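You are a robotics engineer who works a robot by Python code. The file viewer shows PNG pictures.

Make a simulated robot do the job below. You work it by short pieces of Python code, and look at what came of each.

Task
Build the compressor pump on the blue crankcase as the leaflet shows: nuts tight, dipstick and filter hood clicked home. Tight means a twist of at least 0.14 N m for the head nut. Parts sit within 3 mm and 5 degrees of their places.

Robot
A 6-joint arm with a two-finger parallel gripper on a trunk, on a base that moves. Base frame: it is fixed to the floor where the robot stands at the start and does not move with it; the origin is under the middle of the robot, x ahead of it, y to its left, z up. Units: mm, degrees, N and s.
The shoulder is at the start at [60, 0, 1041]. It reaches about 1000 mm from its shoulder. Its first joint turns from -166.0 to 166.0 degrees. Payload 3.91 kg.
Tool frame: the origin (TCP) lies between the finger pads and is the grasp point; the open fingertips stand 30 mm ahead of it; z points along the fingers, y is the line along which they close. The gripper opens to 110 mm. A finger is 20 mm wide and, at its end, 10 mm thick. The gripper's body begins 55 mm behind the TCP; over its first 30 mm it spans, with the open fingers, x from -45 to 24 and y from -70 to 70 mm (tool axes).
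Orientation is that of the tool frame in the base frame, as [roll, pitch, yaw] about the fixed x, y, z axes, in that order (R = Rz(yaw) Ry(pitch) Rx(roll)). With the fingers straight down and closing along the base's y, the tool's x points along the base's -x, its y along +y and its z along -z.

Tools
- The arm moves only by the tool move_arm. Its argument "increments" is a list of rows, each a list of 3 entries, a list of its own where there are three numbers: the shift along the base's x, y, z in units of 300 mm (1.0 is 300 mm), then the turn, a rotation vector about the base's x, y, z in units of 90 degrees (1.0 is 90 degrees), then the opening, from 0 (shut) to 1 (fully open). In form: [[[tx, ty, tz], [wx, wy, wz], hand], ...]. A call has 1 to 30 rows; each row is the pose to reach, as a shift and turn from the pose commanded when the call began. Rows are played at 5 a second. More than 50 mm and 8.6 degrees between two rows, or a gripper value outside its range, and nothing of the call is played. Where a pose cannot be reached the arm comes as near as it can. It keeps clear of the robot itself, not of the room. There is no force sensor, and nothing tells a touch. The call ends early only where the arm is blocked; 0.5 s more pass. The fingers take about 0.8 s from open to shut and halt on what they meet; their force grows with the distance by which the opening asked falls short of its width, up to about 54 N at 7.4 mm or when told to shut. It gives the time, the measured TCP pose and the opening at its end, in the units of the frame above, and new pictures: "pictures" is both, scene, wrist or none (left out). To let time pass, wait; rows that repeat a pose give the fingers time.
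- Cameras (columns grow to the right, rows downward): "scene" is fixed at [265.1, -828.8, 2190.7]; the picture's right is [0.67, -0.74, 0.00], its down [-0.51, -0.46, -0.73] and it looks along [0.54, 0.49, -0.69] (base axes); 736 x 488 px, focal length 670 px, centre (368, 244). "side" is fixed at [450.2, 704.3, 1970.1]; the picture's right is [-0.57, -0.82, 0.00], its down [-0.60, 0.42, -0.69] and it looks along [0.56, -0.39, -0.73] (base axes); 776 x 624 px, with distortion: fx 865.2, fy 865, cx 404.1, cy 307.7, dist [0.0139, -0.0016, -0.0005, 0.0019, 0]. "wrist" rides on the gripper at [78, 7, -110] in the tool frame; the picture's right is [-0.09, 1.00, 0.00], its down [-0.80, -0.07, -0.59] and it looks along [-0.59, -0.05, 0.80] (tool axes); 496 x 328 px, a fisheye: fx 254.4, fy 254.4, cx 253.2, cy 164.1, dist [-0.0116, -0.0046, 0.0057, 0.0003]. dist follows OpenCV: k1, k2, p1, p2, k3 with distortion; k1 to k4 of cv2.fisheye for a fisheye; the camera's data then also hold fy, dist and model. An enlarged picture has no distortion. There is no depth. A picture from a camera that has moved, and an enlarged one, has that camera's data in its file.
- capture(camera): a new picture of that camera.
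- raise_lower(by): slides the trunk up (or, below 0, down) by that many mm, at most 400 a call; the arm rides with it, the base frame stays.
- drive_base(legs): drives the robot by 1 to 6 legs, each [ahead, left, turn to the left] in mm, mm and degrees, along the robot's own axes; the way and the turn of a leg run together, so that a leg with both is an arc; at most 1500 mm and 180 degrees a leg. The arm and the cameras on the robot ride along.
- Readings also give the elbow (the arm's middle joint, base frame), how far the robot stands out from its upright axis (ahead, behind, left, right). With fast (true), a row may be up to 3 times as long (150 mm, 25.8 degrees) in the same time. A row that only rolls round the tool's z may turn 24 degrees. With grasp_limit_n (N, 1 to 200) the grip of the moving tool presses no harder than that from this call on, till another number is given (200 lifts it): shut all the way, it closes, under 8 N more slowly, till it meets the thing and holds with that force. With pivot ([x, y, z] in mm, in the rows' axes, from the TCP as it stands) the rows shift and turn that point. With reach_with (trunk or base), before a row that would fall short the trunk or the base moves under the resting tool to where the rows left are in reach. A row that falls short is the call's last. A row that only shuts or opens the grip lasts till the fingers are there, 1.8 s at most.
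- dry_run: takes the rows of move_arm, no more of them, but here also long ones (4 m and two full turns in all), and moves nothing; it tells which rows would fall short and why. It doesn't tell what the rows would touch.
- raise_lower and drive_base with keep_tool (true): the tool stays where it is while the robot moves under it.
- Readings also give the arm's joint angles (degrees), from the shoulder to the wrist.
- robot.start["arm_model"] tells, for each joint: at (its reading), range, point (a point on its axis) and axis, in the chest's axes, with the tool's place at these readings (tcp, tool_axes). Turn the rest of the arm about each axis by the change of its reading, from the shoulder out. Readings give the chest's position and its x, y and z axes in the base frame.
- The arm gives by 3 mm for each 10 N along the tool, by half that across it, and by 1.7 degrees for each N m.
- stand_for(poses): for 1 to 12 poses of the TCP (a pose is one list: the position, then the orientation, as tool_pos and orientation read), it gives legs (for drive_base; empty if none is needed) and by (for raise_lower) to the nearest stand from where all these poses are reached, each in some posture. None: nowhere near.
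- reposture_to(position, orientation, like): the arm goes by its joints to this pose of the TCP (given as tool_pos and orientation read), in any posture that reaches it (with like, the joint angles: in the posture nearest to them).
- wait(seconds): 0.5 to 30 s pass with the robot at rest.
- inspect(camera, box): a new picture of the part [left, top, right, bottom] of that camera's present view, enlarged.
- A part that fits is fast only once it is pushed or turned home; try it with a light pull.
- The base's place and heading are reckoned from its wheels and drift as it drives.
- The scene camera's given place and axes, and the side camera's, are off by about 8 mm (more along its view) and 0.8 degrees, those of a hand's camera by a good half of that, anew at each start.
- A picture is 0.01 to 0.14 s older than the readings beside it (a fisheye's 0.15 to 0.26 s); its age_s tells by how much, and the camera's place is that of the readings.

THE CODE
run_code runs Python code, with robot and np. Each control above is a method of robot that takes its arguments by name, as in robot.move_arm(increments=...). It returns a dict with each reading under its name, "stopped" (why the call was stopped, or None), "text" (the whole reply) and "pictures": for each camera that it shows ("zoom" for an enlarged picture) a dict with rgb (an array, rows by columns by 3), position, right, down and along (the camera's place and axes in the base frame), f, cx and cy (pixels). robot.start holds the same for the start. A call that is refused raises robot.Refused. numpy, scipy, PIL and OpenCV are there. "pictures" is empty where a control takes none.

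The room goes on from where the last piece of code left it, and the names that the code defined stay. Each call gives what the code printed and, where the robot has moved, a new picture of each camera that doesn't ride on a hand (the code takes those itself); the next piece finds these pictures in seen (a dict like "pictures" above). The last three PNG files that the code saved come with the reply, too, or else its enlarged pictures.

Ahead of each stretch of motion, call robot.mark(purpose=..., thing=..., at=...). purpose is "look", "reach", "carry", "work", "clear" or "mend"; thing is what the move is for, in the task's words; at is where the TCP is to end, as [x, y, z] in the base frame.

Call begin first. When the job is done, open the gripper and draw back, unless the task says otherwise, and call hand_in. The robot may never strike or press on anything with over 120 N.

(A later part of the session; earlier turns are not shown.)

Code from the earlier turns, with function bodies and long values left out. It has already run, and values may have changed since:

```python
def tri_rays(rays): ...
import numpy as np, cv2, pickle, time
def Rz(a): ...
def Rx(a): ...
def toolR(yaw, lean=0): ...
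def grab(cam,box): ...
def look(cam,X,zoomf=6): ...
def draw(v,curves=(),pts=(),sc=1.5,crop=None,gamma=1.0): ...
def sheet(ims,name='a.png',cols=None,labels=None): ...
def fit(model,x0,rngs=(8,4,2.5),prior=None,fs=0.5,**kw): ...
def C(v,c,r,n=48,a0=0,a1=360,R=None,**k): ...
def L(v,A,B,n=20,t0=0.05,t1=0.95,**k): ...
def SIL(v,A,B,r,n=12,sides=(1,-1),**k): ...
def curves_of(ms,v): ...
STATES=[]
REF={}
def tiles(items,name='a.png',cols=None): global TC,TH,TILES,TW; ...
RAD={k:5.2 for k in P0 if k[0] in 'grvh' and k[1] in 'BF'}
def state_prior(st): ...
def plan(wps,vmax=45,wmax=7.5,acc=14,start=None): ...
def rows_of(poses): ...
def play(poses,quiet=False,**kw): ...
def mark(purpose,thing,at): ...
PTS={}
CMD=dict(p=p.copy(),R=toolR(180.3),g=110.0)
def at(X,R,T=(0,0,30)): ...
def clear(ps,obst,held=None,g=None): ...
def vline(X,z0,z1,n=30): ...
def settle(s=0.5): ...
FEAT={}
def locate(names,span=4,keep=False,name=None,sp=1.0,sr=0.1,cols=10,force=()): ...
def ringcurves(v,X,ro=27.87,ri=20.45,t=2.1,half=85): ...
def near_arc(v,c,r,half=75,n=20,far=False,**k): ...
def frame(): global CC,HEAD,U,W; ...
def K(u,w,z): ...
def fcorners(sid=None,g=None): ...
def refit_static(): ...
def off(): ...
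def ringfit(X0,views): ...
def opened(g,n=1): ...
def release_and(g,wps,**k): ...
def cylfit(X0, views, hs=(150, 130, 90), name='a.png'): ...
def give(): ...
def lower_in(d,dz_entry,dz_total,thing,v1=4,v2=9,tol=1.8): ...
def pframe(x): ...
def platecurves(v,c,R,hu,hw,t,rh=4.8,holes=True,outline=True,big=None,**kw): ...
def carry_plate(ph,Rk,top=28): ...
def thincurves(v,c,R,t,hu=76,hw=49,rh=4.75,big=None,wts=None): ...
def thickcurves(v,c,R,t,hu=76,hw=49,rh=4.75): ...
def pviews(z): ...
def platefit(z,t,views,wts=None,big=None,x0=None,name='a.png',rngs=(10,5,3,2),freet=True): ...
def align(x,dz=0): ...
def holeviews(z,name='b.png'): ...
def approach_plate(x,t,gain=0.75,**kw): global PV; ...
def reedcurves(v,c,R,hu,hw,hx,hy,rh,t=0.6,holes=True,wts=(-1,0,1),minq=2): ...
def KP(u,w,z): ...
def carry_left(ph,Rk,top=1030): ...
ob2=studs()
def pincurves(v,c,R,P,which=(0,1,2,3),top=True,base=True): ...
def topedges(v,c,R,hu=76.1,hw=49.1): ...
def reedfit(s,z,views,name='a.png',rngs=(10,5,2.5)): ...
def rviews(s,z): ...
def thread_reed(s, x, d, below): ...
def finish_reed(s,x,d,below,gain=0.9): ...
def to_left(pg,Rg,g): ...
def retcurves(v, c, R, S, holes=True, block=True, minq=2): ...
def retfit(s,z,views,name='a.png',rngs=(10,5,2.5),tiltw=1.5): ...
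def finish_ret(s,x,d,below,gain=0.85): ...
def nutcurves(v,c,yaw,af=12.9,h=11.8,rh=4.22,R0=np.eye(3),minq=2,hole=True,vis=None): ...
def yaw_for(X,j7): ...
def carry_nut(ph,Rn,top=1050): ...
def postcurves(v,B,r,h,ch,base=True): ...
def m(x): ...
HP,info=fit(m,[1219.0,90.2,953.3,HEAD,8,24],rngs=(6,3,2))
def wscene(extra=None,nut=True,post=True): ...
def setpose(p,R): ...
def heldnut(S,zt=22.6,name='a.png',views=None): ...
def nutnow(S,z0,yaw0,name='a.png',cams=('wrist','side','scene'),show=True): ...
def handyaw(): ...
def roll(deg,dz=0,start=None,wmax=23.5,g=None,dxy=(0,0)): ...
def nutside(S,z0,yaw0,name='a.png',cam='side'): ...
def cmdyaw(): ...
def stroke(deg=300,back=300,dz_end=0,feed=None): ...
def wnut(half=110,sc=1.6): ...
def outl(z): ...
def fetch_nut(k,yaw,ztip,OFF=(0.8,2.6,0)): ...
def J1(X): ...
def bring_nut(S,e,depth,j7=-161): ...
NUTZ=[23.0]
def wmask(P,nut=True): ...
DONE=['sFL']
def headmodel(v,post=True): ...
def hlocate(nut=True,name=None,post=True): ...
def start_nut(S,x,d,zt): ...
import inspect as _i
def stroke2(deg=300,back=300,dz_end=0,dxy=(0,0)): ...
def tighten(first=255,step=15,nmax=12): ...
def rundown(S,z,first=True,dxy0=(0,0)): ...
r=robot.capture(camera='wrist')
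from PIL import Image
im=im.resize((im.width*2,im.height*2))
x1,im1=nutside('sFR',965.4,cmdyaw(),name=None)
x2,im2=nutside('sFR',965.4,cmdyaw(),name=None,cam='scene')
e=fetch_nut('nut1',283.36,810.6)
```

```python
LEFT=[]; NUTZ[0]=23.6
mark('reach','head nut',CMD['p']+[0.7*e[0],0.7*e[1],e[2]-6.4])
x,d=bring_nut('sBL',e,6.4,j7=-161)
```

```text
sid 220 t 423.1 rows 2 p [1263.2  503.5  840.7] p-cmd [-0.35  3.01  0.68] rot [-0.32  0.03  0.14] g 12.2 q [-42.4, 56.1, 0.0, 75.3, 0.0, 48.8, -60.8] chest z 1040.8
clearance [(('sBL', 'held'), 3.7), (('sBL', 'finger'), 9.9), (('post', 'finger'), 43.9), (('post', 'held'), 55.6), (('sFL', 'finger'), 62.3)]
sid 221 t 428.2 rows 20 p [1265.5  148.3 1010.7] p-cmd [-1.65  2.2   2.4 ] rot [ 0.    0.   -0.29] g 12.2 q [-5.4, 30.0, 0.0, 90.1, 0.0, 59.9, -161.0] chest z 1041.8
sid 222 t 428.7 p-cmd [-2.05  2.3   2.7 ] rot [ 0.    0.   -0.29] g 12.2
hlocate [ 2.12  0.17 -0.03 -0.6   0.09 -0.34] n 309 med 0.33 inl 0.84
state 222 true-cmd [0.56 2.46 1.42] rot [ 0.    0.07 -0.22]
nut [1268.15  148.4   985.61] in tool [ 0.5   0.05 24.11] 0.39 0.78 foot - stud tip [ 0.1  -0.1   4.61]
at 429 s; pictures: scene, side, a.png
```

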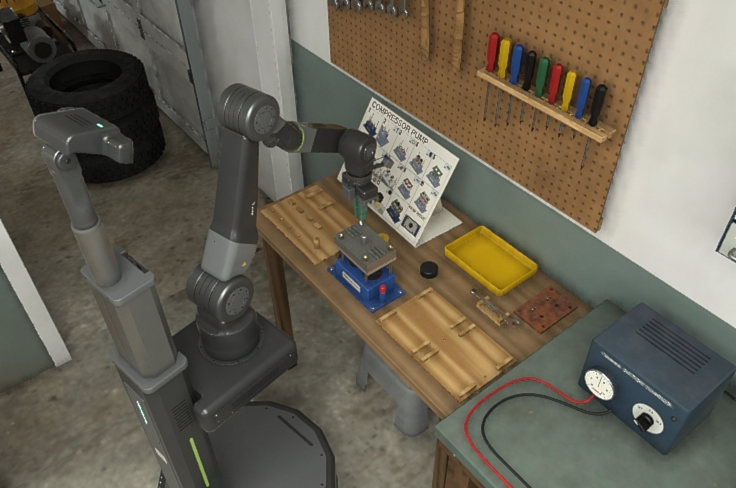

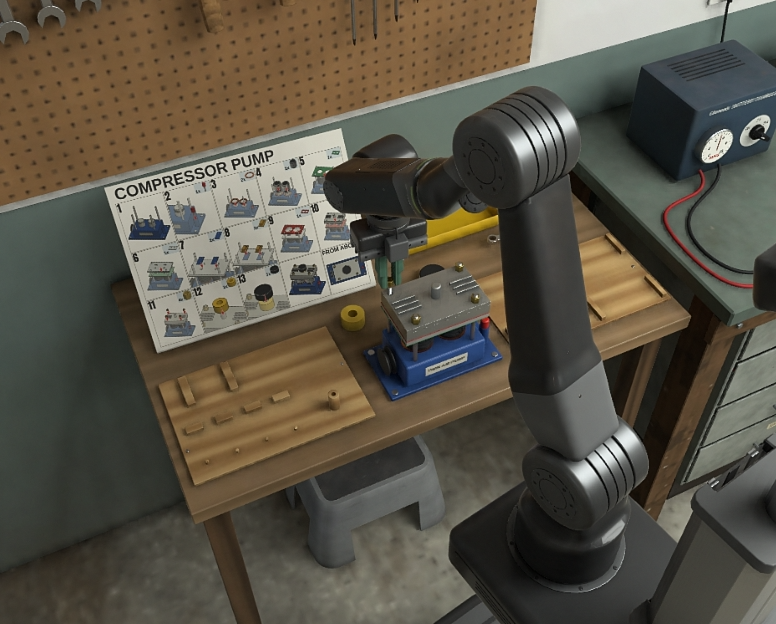

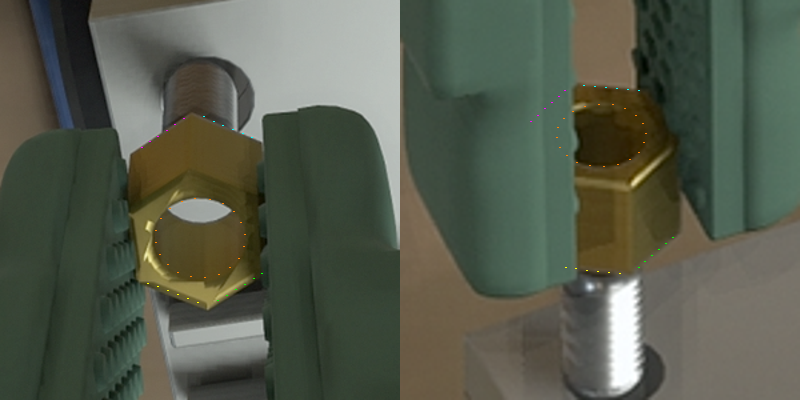

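```python
NUTZ[0]=24.0
r=start_nut('sBL',x,d,24.0); print(r, CMD['p'])
x0,im0=nutside('sBL',970.5,cmdyaw(),name='b.png')
```

```text
sid 223 t 429.9 rows 5 p [1266.5  148.5 1000.6] p-cmd [-0.57  2.32  0.41] rot [-0.07  0.12 -0.29] g 12.2 q [-5.6, 30.8, 0.0, 90.6, 0.0, 58.7, -160.8] chest z 1041.8
sid 224 t 430.4 p-cmd [-0.57  2.32  0.41] rot [-0.07  0.12 -0.29] g 12.2
hlocate [ 1.07  0.73  0.2   0.27 -0.18 -0.01] n 195 med 0.26 inl 0.88
state 224 true-cmd [ 1.24  3.14 -0.53] rot [-0.03  0.09 -0.23]
nut [1268.85  149.07  976.49] in tool [ 0.61  0.1  23.16] 0.6 0.64 foot - stud tip [ 0.8   0.57 -4.51]
sid 225 t 431.2 rows 3 p [1266.1  148.6  994.8] p-cmd [-0.65  2.65  2.8 ] rot [-0.07  0.12 -0.29] g 12.2 q [-5.5, 31.5, 0.0, 90.9, 0.0, 57.8, -160.9] chest z 1041.9
sid 226 t 431.7 p-cmd [-0.65  2.65  2.8 ] rot [ 0.02  0.1  -0.29] g 12.2
hlocate [ 1.15  0.06 -0.77  0.11 -0.16 -0.13] n 142 med 0.15 inl 0.87
state 226 true-cmd [1.23 2.68 1.18] rot [ 0.01  0.12 -0.26]
nut [1268.12  148.99  968.72] in tool [ 0.1  -0.39 24.46] 0.79 0.58 foot - stud tip [  0.07   0.49 -12.28]
gap 3.30742046831665
[1268.12  148.99  968.72] [1266.75  145.95  992.  ]
nut top 970.45 gap 5.04 yaw 15.4 lag -1.6 [-0.01 -0.02] 0.39 0.83
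at 432 s; pictures: scene, side, a.png, b.png
```

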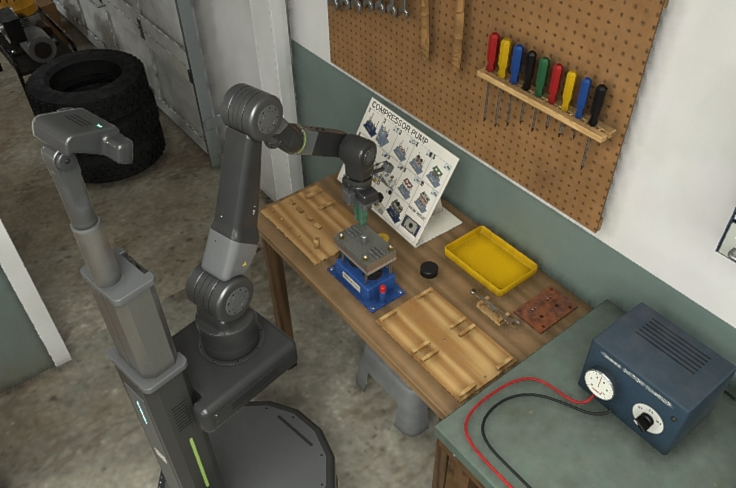

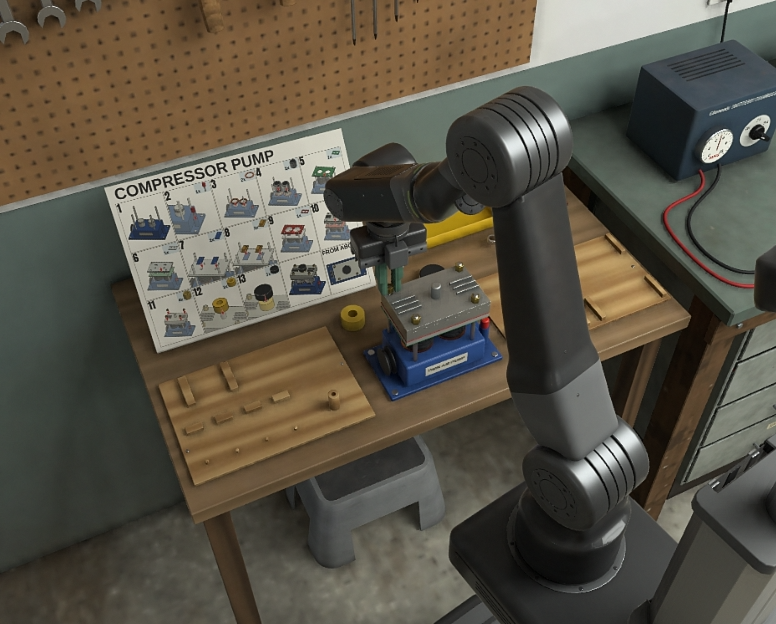

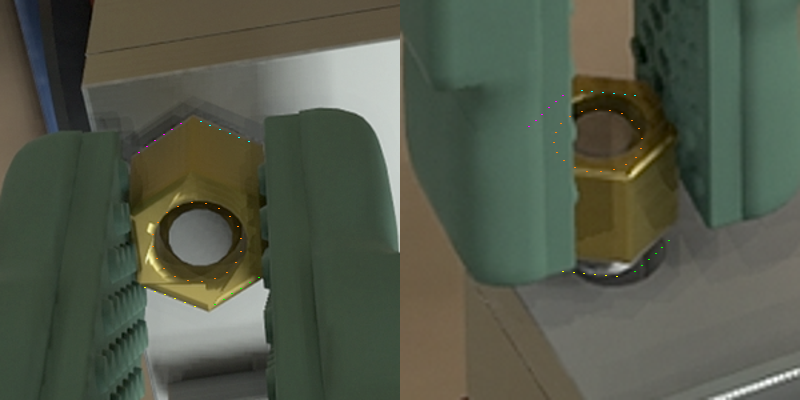

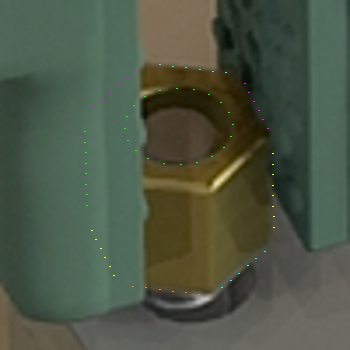

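```python
rundown('sBL',970.45)
```

```text
sid 227 t 438.8 rows 30 p [1265.5  147.1  993.3] p-cmd [-1.25  1.15  2.1 ] rot [0.05 0.08 0.41] g 20.0 q [-5.4, 31.5, 0.0, 90.9, 0.0, 57.6, -141.6] chest z 1040.6
sid 228 t 439.3 p-cmd [-1.15  1.25  2.  ] rot [ 0.   -0.    0.21] g 20.0
nut top 969.43 gap 4.02 yaw 57.9 lag 0.9 [0.01 0.05] 0.25 0.91
sid 229 t 446.5 rows 30 p [1266.8  147.2  991.1] p-cmd [ 0.05  1.25 -0.1 ] rot [-0.25  0.16  0.21] g 20.0 q [-5.5, 31.6, 0.0, 91.0, -0.3, 57.5, -141.1] chest z 1040.6
sid 230 t 447.0 p-cmd [ 0.05  1.25 -0.1 ] rot [-0.25  0.16 -0.19] g 20.0
nut top 968.28 gap 2.86 yaw 58.3 lag 1.3 [0.01 0.01] 0.29 0.99
sid 231 t 454.1 rows 30 p [1267.4  148.3  992.6] p-cmd [0.65 2.35 1.4 ] rot [-0.14  0.33  0.11] g 20.0 q [-5.4, 31.7, 0.0, 90.8, -0.2, 57.8, -141.3] chest z 1040.6
sid 232 t 454.6 p-cmd [0.55 2.45 1.3 ] rot [-0.2   0.25 -0.09] g 20.0
nut top 967.40 gap 1.99 yaw 57.8 lag 0.8 [0.01 0.07] 0.17 0.84
sid 233 t 462.1 rows 30 p [1265.9  147.7  991. ] p-cmd [-0.85  1.75  1.6 ] rot [ 0.08 -0.05  0.21] g 20.1 q [-5.4, 31.6, 0.0, 91.3, 0.1, 57.1, -141.5] chest z 1040.6
sid 234 t 462.6 p-cmd [-0.45  2.05  1.4 ] rot [0.05 0.08 0.21] g 20.1
nut top 966.26 gap 0.84 yaw 59.3 lag 2.4 [0.01 0.02] 0.31 1.0
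hlocate [ 1.54  0.23 -0.51 -0.22 -0.21 -0.6 ] n 187 med 0.15 inl 0.96
state 234 true-cmd [1.53 2.34 0.34] rot [0.03 0.12 0.3 ]
tips [1268.22  148.3   959.74] [1268.05  148.5   969.2 ]
at 463 s; pictures: scene, side, a.png
```

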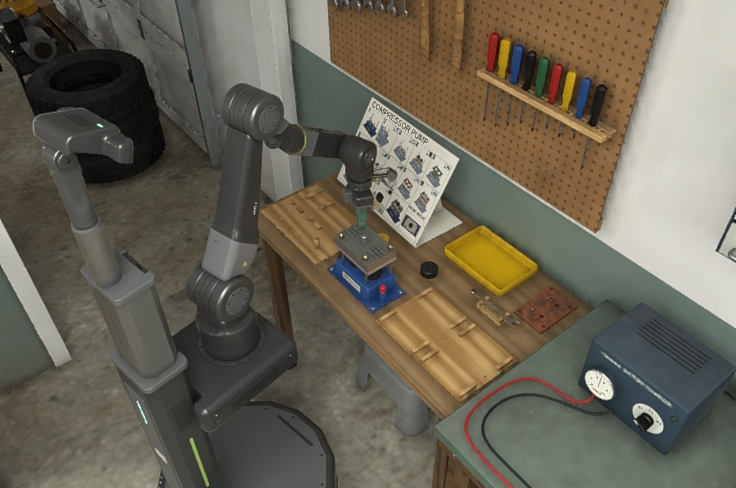

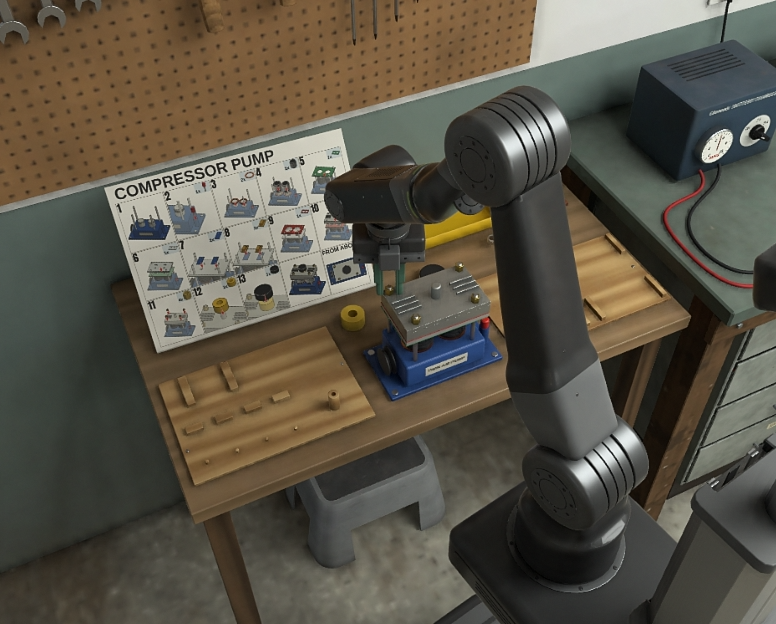

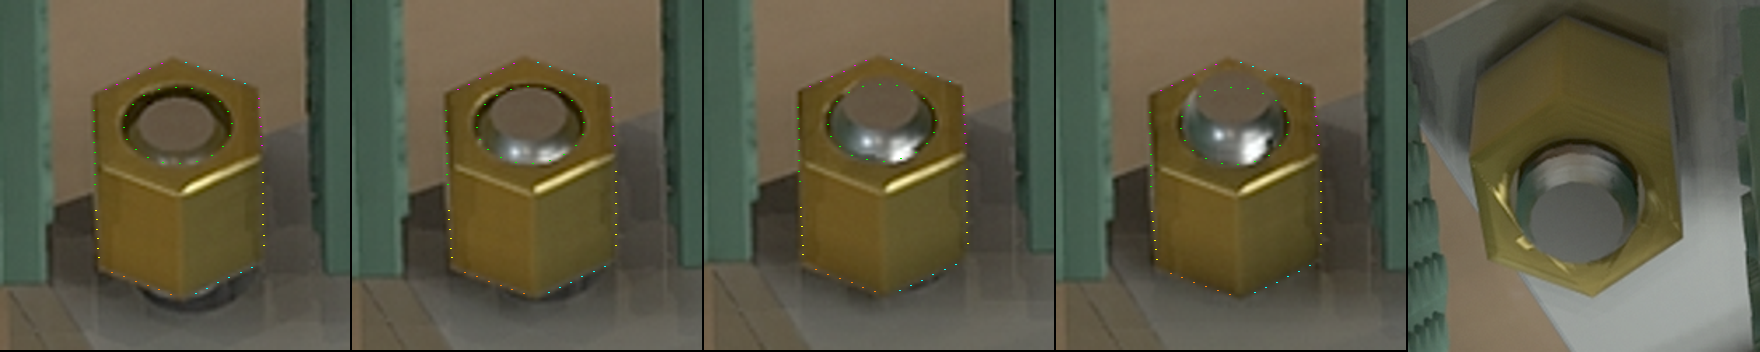

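```python
tot=tighten(279); settle()
x1,im1=nutside('sBL',965.4,cmdyaw(),name=None)
x2,im2=nutside('sBL',965.4,cmdyaw(),name=None,cam='scene')
sheet([im1,im2,wnut()],'a.png')
```

```text
sid 235 t 466.6 rows 14 p [1267.   148.4  989.1] p-cmd [0.25 2.45 0.67] rot [-0.21 -0.08 -0.19] g 13.0 q [-5.5, 31.7, 0.0, 91.4, -0.3, 56.8, 138.2] chest z 1040.5
sid 236 t 467.2 p-cmd [0.15 2.35 0.87] rot [-0.2  -0.22  0.01] g 12.4
nut top 963.67 gap -1.75 yaw 54.5 lag -23.5 [-0.   -0.22] 0.17 0.86
nut top 966.03 gap 0.61 yaw 16.0 lag -2.0 [ 0.   -0.23] 0.3 0.9
at 468 s; pictures: scene, side, a.png
```

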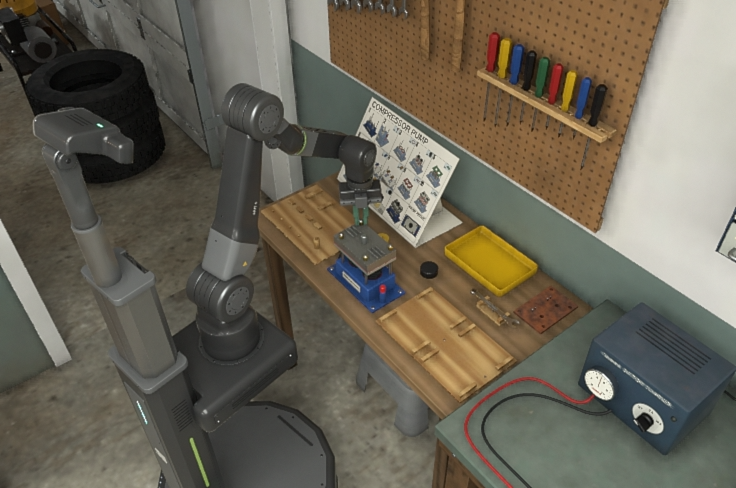

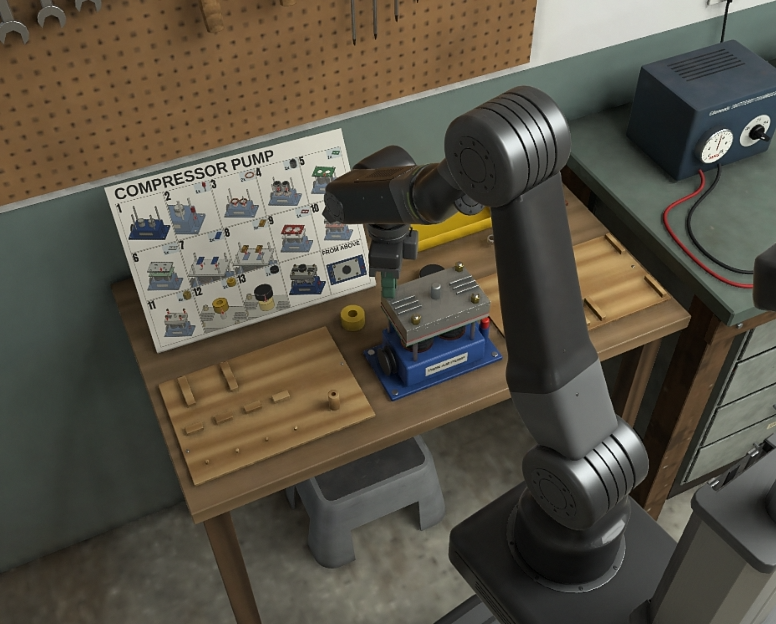

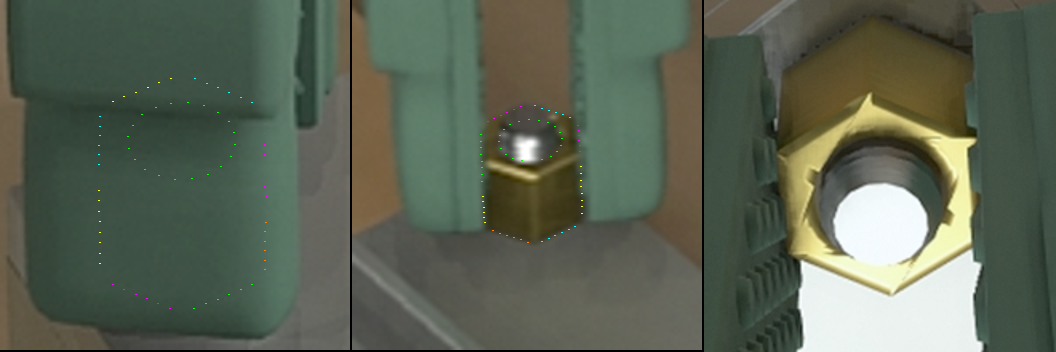

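```python
mark('work','head nut',CMD['p'])
ims=[wnut()]
for i in range(2):
    play([(CMD['p'].copy(),Rz(-15)@CMD['R'],0.)]); settle(); ims.append(wnut())
    x2,im2=nutside('sBL',965.4,cmdyaw(),name=None,cam='scene'); ims.append(im2)
    if STATES[-1]['g']>=12.9: break
sheet(ims,'a.png')
```

```text
sid 237 t 468.7 rows 1 p [1267.   148.5  989.4] p-cmd [0.25 2.55 0.97] rot [-0.22 -0.03  0.61] g 12.3 q [-5.6, 31.7, 0.0, 91.3, -0.3, 56.7, 152.5] chest z 1041.7
sid 238 t 469.3 p-cmd [0.25 2.45 0.97] rot [-0.09 -0.42  0.41] g 12.5
nut top 965.89 gap 0.48 yaw 5.4 lag 2.4 [ 0. -0.] 0.27 0.85
sid 239 t 470.1 rows 1 p [1266.8  148.5  989.2] p-cmd [0.05 2.55 0.77] rot [-0.16 -0.16  0.21] g 13.4 q [-5.6, 31.7, 0.0, 91.3, -0.2, 56.7, 167.9] chest z 1041.7
sid 240 t 470.6 p-cmd [0.15 2.55 0.77] rot [-0.16 -0.16  0.11] g 13.4
nut top 965.58 gap 0.17 yaw 14.8 lag 26.8 [-0.   0.7] 0.31 0.81
at 471 s; pictures: scene, side, a.png
```

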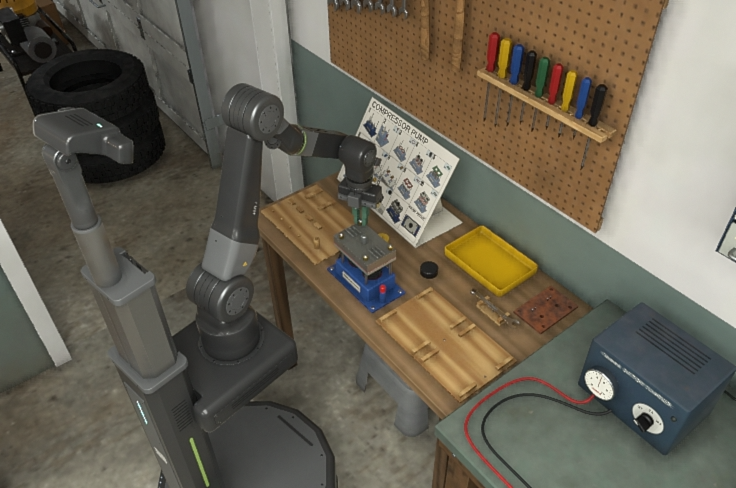

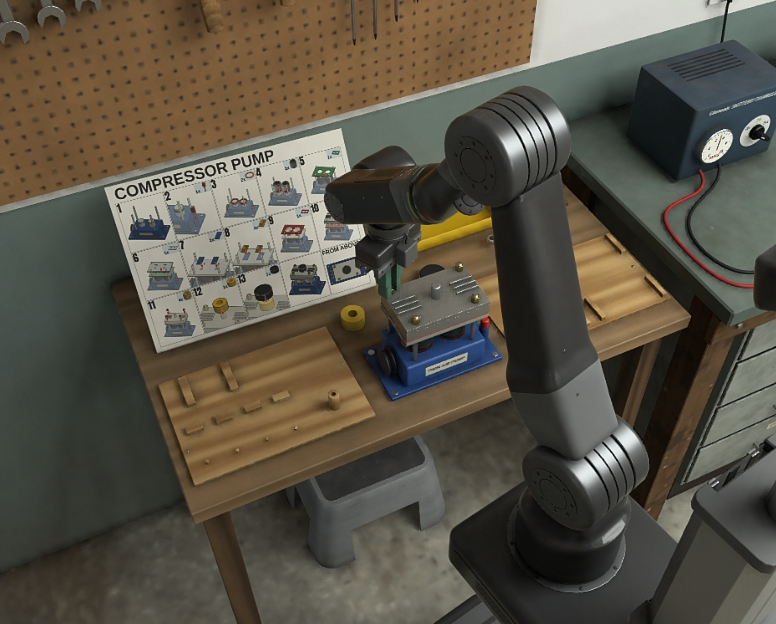

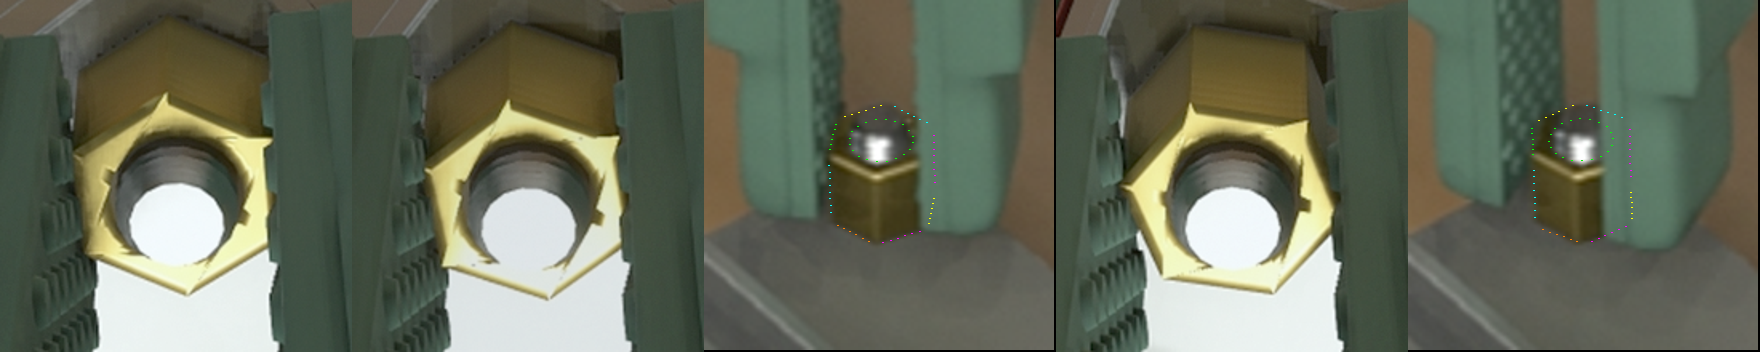

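```python
DONE.append('sBL')
r=robot.inspect(camera='side',box=[190,260,300,335]); a=Image.fromarray(r['pictures']['zoom']['rgb'])
r=robot.inspect(camera='side',box=[280,235,380,305]); b=Image.fromarray(r['pictures']['zoom']['rgb'])
sheet([a,b],'b.png')
print(PTS['filt'],PTS['hood'],RAD.get('filt'),RAD.get('hood'),FEAT.get('filt'),FEAT.get('hood'))
vf=look('side',PTS['filt']-[0,0,10]); vh=look('scene',PTS['hood']-[0,0,10]); vf2=look('scene',PTS['filt']-[0,0,10]); vh2=look('side',PTS['hood']-[0,0,10])
tiles([(vf,PTS['filt']-[0,0,10],120,1.8),(vf2,PTS['filt']-[0,0,10],90,2.4),(vh,PTS['hood']-[0,0,10],90,2.4,dict(gamma=0.6)),(vh2,PTS['hood']-[0,0,10],120,1.8,dict(gamma=0.6))],'a.png')
print(list(REF.keys())[:80]); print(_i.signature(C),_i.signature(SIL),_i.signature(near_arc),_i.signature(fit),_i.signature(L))
```

```text
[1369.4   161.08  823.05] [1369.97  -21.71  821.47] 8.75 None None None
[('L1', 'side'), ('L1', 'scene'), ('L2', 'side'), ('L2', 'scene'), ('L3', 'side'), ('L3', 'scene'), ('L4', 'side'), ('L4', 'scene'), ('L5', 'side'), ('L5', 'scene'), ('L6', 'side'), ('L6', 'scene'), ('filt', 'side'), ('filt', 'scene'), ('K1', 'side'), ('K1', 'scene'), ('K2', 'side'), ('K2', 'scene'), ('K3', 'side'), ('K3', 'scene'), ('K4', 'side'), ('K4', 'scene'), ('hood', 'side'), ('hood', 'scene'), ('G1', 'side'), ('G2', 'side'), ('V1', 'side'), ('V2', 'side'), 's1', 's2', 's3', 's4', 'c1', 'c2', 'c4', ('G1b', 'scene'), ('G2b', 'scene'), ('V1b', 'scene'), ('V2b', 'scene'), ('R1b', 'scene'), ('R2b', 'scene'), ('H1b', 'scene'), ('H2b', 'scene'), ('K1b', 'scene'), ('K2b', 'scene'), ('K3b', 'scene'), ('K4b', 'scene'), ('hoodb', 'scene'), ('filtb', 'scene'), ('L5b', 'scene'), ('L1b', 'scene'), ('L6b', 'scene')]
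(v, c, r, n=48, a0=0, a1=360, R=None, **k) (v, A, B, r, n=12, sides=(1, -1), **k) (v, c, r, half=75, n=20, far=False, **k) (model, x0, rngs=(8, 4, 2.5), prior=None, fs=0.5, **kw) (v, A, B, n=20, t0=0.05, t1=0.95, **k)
at 471 s; pictures: b.png, a.png
```

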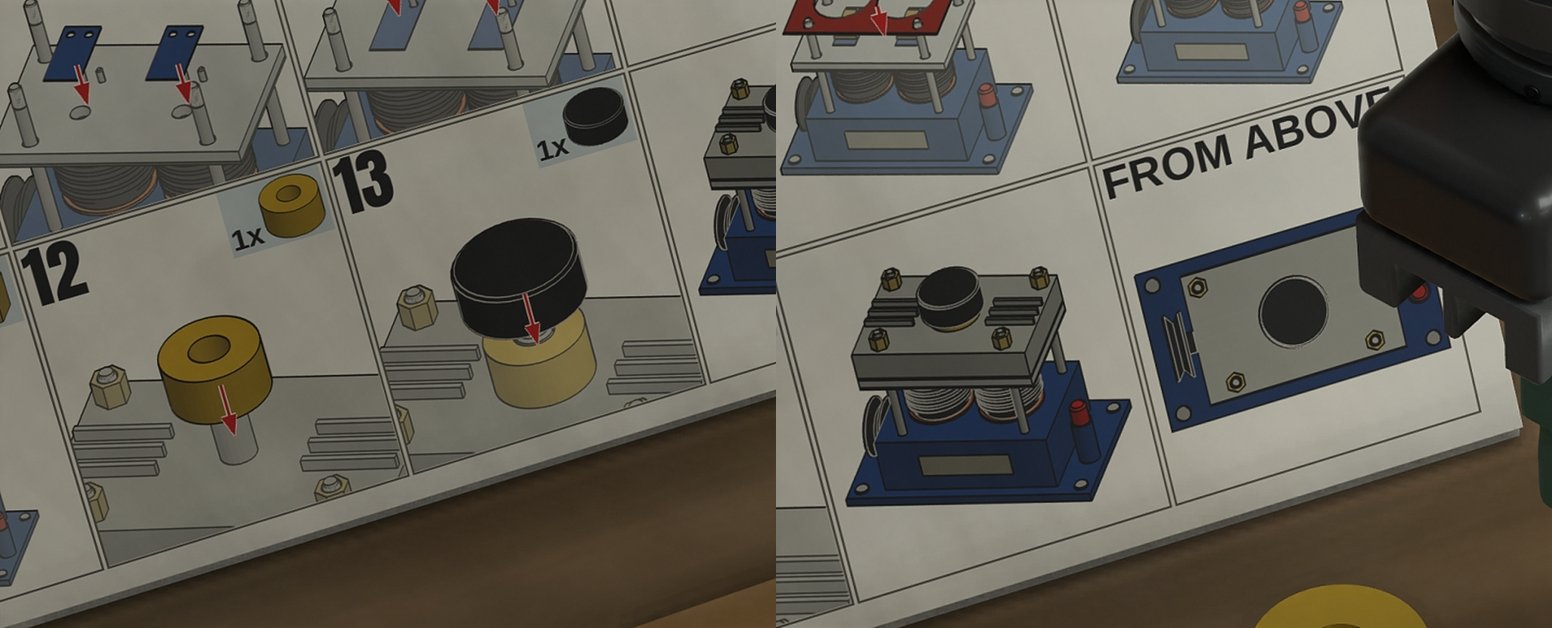

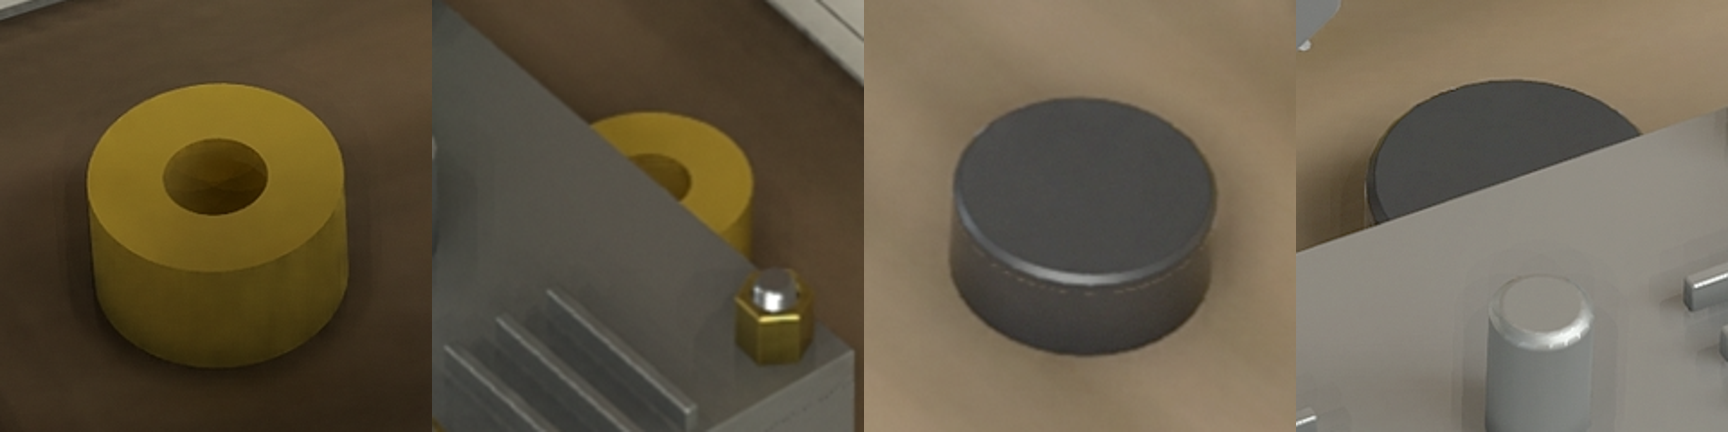

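```python
def filtcurves(v,T,r,h,rh=8.75,R=None,hole=True,foot=True):
    n=np.array([0,0,1.]) if R is None else R[:,2]
    o=[C(v,T,r,48,R=R)]+SIL(v,T-n*2,T-n*(h-2),r,10)
    if hole: o.append(C(v,T,rh,32,R=R))
    if foot: o.append(near_arc(v,T-n*h,r,75,24,R=R))
    return o
fv=[vf,REF[('filt','side')],REF[('filt','scene')],REF[('filtb','scene')]]
m=lambda x:sum([filtcurves(v,np.array(x[:3]),x[3],x[4],x[5]) for v in fv],[])
xf,info=fit(m,[*PTS['filt'],21.5,24,8.75],rngs=(12,6,3,2)); print('filter',xf,info['med'],info['inl'])
ms=m(xf); it=[(v,xf[:3]-[0,0,10],h,200/h,dict(curves=curves_of(ms,v),gamma=0.7)) for v,h in zip(fv,(120,120,90,90))]
def hoodcurves(v,T,r,h,ch=1.5,R=None):
    n=np.array([0,0,1.]) if R is None else R[:,2]
    return [near_arc(v,T,r-ch,50,20,far=True,R=R)]+SIL(v,T-n*3,T-n*(h-2),r,10)+[near_arc(v,T-n*h,r,75,24,R=R)]
hv=[vh,REF[('hood','side')],REF[('hood','scene')],REF[('hoodb','scene')]]
m=lambda x:sum([hoodcurves(v,np.array(x[:3]),x[3],x[4],x[5]) for v in hv],[])
xh,info=fit(m,[*PTS['hood'],25,22,1.5],rngs=(12,6,3,2),prior=lambda y:[(y[5]-1.5)*3]); print('hood',xh,info['med'],info['inl'])
ms=m(xh); it+=[(v,xh[:3]-[0,0,10],h,200/h,dict(curves=curves_of(ms,v),gamma=0.7)) for v,h in zip(hv,(90,120,90,90))]
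tiles(it,'a.png',4)
print({k:PTS[k] for k in PTS if k[0] in 'L' and len(k)<4})
```

```text
filter [1369.44  161.11  823.01   21.5    23.99    8.74] 0.08330649000266152 0.9665924276169265
hood [1370.16  -21.95  820.94   26.27   21.87    1.12] 0.1386907156126934 0.948936170212766
{}
at 471 s; pictures: a.png
```

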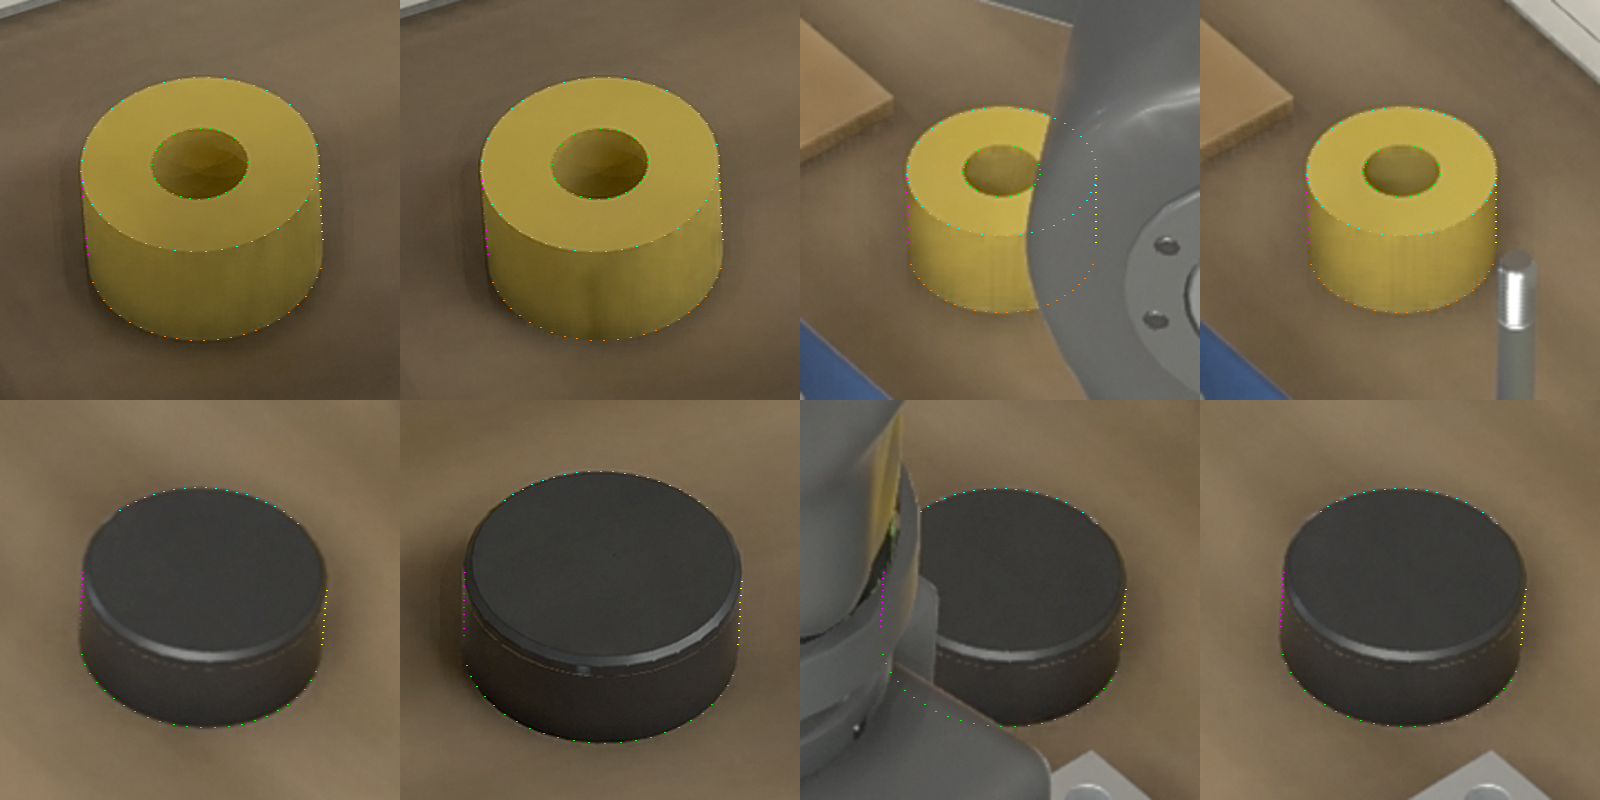

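```python
def rayfull(cam,u,v_):
    v=grab(cam,[u-30,v_-30,u+30,v_+30]); return v
vs_=[rayfull('side',341,130),rayfull('side',158,350),rayfull('side',372,288),rayfull('side',106,188),rayfull('scene',458,158),rayfull('scene',416,245),rayfull('scene',372,97),rayfull('scene',338,177)]
sheet([draw(v,sc=0.6) for v in vs_],'a.png',4); print([(v.w,v.h) for v in vs_])
```

```text
[(776, 628), (776, 628), (776, 628), (776, 628), (736, 488), (736, 488), (736, 488), (736, 488)]
at 471 s; pictures: a.png
```

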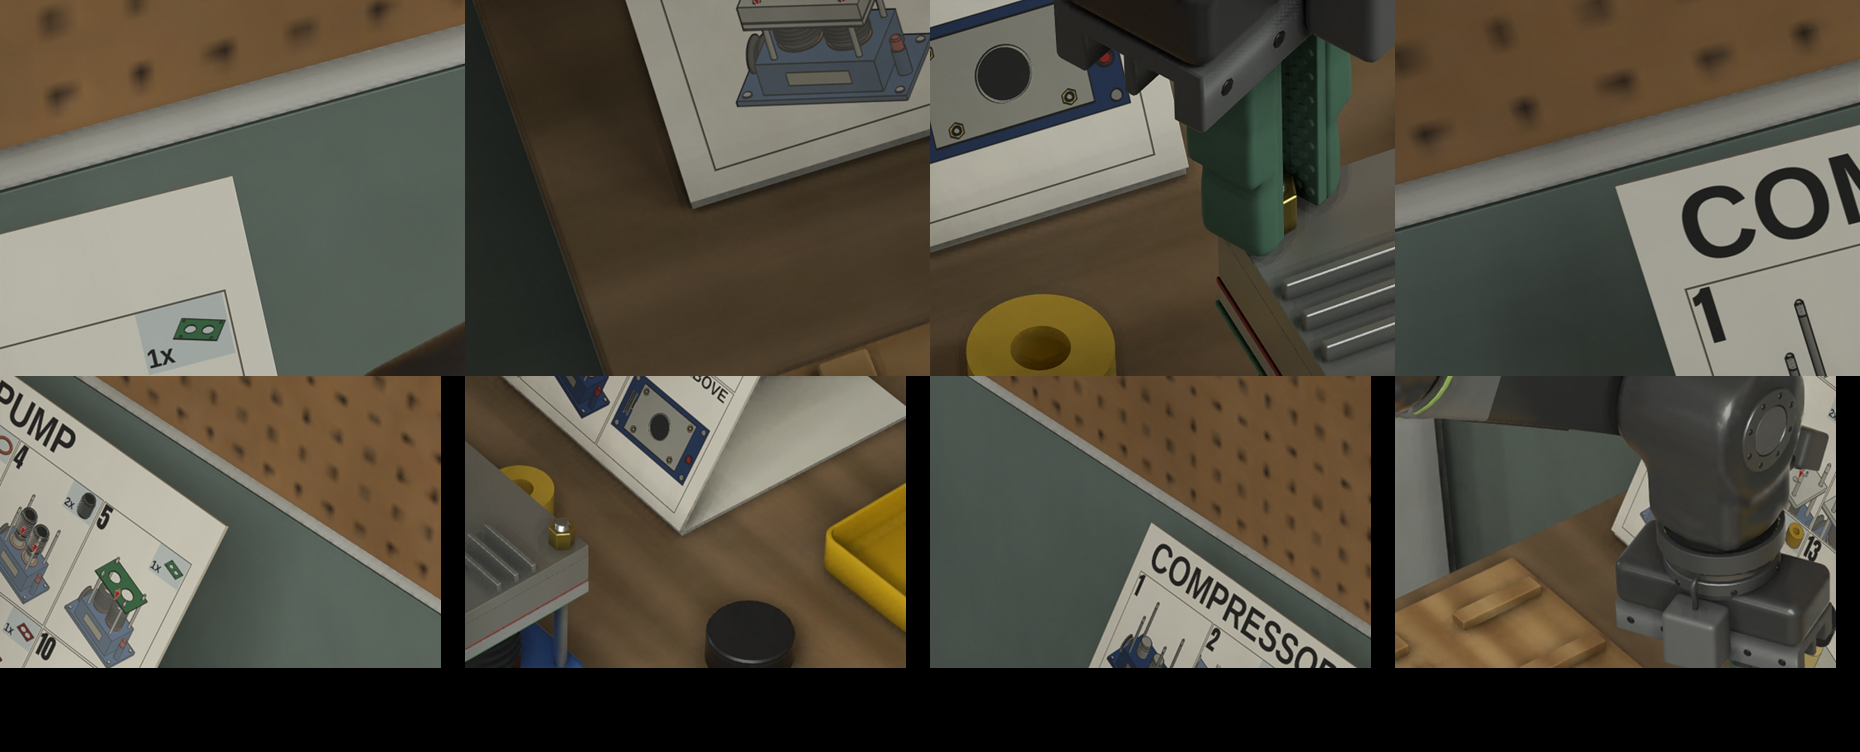

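```python
def rr(i,x,y): return vs_[i].ray([(x-465*(i%4))/0.6,(y-376*(i//4))/0.6])
TR=tri_rays([rr(0,233,177),rr(4,228,527)]); BRc=tri_rays([rr(2,1188,168),rr(5,682,530)]); TL=tri_rays([rr(3,1615,187),rr(6,1151,522)])
print(TR,BRc,TL)
TR,BRc,TL=TR[0],BRc[0],TL[0]
a,b=np.meshgrid(np.linspace(0,1,90),np.linspace(0,1,70))
LEAF=BRc+a.reshape(-1,1)*(TL-TR)+b.reshape(-1,1)*(TR-BRc)
def boxpts(u,w,z0,z1,st=4):
    P=[]
    for uu in np.arange(-u,u+.1,st):
        for ww in np.arange(-w,w+.1,st):
            P.append(K(uu,ww,z1))
            if abs(uu)>u-st or abs(ww)>w-st: P+=[K(uu,ww,z) for z in np.arange(z0,z1,6)]
    return np.array(P)
ob3={'leaf':(LEAF,0),'head':(boxpts(76,49,915,953.6),0),'case':(boxpts(110,62,800,860),0),'post':ob2['post']}
for k in ('sBL','sBR','sFL','sFR'): ob3[k]=(vline(PTS[k],954,962,6),7.5)
for yaw in (-40,-20,-10,0,20,40,60,80,100,260,280,300):
    R=toolR(yaw); print(yaw,end=' '); clear([(at([xf[0],xf[1],809],R)+[0,0,dz],R,58) for dz in np.arange(0,200,10)],ob3)
print('hood')
for yaw in (-40,-10,20,60,260,300):
    R=toolR(yaw); print(yaw,end=' '); clear([(at([xh[0],xh[1],806],R)+[0,0,dz],R,68) for dz in np.arange(0,200,10)],ob3)
print(J1(xf),J1(xh),J1(HP))
```

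```text
(array([1569.53,   44.16, 1063.46]), [np.float64(0.36673219925403916), np.float64(0.36673219925397854)]) (array([1423.02,   74.52,  803.65]), [np.float64(0.8826649710459427), np.float64(0.8826649710461559)]) (array([1652.12,  456.85, 1064.62]), [np.float64(0.3356869496204223), np.float64(0.3356869496210443)])
-40 clearance [(('head', 'upper'), 9.5), (('sBL', 'upper'), 12.3), (('head', 'body'), 13.7), (('sBL', 'body'), 17.2), (('leaf', 'cam'), 30.5)]
-20 clearance [(('leaf', 'cam'), 24.4), (('head', 'upper'), 26.7), (('head', 'body'), 31.6), (('sBL', 'upper'), 33.5), (('case', 'body'), 37.9)]
-10 clearance [(('leaf', 'cam'), 25.0), (('head', 'upper'), 38.4), (('sBL', 'upper'), 40.2), (('head', 'body'), 43.4), (('case', 'body'), 44.3)]
0 clearance [(('leaf', 'cam'), 22.1), (('head', 'upper'), 40.8), (('case', 'body'), 42.4), (('sBL', 'upper'), 43.9), (('head', 'body'), 45.8)]
20 clearance [(('leaf', 'cam'), 25.7), (('case', 'body'), 35.9), (('head', 'upper'), 36.4), (('leaf', 'finger'), 41.1), (('head', 'body'), 41.4)]
40 clearance [(('head', 'upper'), 21.6), (('head', 'body'), 26.6), (('sBL', 'upper'), 28.3), (('leaf', 'finger'), 33.3), (('sBL', 'body'), 33.3)]
60 clearance [(('head', 'upper'), 4.1), (('head', 'body'), 5.9), (('sBL', 'upper'), 7.5), (('sBL', 'body'), 11.6), (('case', 'finger'), 29.3)]
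80 clearance [(('head', 'upper'), 16.6), (('head', 'body'), 16.6), (('sBL', 'body'), 18.2), (('sBL', 'upper'), 18.2), (('case', 'finger'), 29.9)]
100 clearance [(('head', 'body'), 17.9), (('head', 'upper'), 17.9), (('sBL', 'body'), 22.5), (('sBL', 'upper'), 22.5), (('case', 'finger'), 29.2)]
260 clearance [(('head', 'upper'), 16.6), (('head', 'body'), 16.8), (('sBL', 'upper'), 18.2), (('sBL', 'body'), 18.9), (('case', 'finger'), 29.9)]
280 clearance [(('head', 'body'), 17.9), (('head', 'upper'), 17.9), (('sBL', 'body'), 22.5), (('sBL', 'upper'), 22.5), (('case', 'finger'), 29.2)]
300 clearance [(('head', 'body'), 8.2), (('head', 'upper'), 8.2), (('sBL', 'body'), 14.6), (('sBL', 'upper'), 14.6), (('case', 'finger'), 33.7)]
hood
-40 clearance [(('case', 'body'), 45.6), (('leaf', 'body'), 57.6), (('head', 'upper'), 58.5), (('leaf', 'finger'), 62.7), (('head', 'body'), 63.5)]
-10 clearance [(('leaf', 'upper'), 58.8), (('leaf', 'body'), 61.8), (('leaf', 'finger'), 63.8), (('case', 'body'), 67.3), (('head', 'upper'), 70.0)]
20 clearance [(('leaf', 'cam'), 33.0), (('head', 'upper'), 41.0), (('case', 'body'), 43.4), (('sBR', 'upper'), 45.2), (('head', 'body'), 45.3)]
60 clearance [(('leaf', 'cam'), 34.4), (('case', 'body'), 37.9), (('head', 'body'), 43.9), (('head', 'upper'), 43.9), (('sBR', 'upper'), 48.6)]
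260 clearance [(('case', 'body'), 45.1), (('head', 'body'), 48.0), (('head', 'upper'), 48.0), (('sBR', 'body'), 49.6), (('sBR', 'upper'), 49.6)]
300 clearance [(('head', 'upper'), 37.0), (('case', 'body'), 37.3), (('head', 'body'), 41.6), (('sBR', 'upper'), 42.8), (('sBR', 'body'), 47.6)]
-5.942015850636688 12.233423397779127 1.719789877927962
at 471 s; pictures: none, as the robot has not moved
```

```python
PTS['filt']=xf[:3].copy(); PTS['hood']=xh[:3].copy()
p0=CMD['p'].copy(); Rg=toolR(19); pg=at([xf[0],xf[1],809.5],Rg)-np.array([1.0,2.4,0.4])
wps=[dict(p=[p0[0],p0[1],1028],r=14,v=25),dict(p=[pg[0],pg[1],1028],R=Rg,g=58,r=40),dict(p=pg+[0,0,40],v=36,r=8),dict(p=pg,v=14)]
ps=plan(wps,start=(p0,CMD['R'],22.)); clear(ps[3:],ob3)
n=len(ps); idx=sorted(set(np.linspace(0,n-1,min(n,30)).astype(int))); print(n,robot.dry_run(increments=rows_of([ps[i] for i in idx]))['text'][:600])
p,R=state_prior(STATES[-1])
def boxedges(lo,hi):
    import itertools; Cn=np.array(list(itertools.product(*zip(lo,hi))),float); o=[]
    for i in range(8):
        for j in range(i):
            if (Cn[i]!=Cn[j]).sum()==1: o.append(p+np.linspace(Cn[i],Cn[j],25)@R.T)
    return np.vstack(o)
cv=[boxedges([40,-18,-160],[115,32,-95]),boxedges([-50,-72,-230],[45,72,-85])]
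X=p+R@[30,0,-110]; a=look('side',X,4); b=look('scene',X,4)
tiles([(a,X,300,1.1,dict(curves=cv,gamma=0.7)),(b,X,220,1.5,dict(curves=cv,gamma=0.7))],'a.png')
```

```text
clearance [(('leaf', 'cam'), 25.7), (('head', 'upper'), 35.2), (('sBL', 'finger'), 35.6), (('case', 'body'), 35.8), (('head', 'body'), 40.2)]
14 every row is in reach
at 471 s; pictures: scene, side, a.png
```

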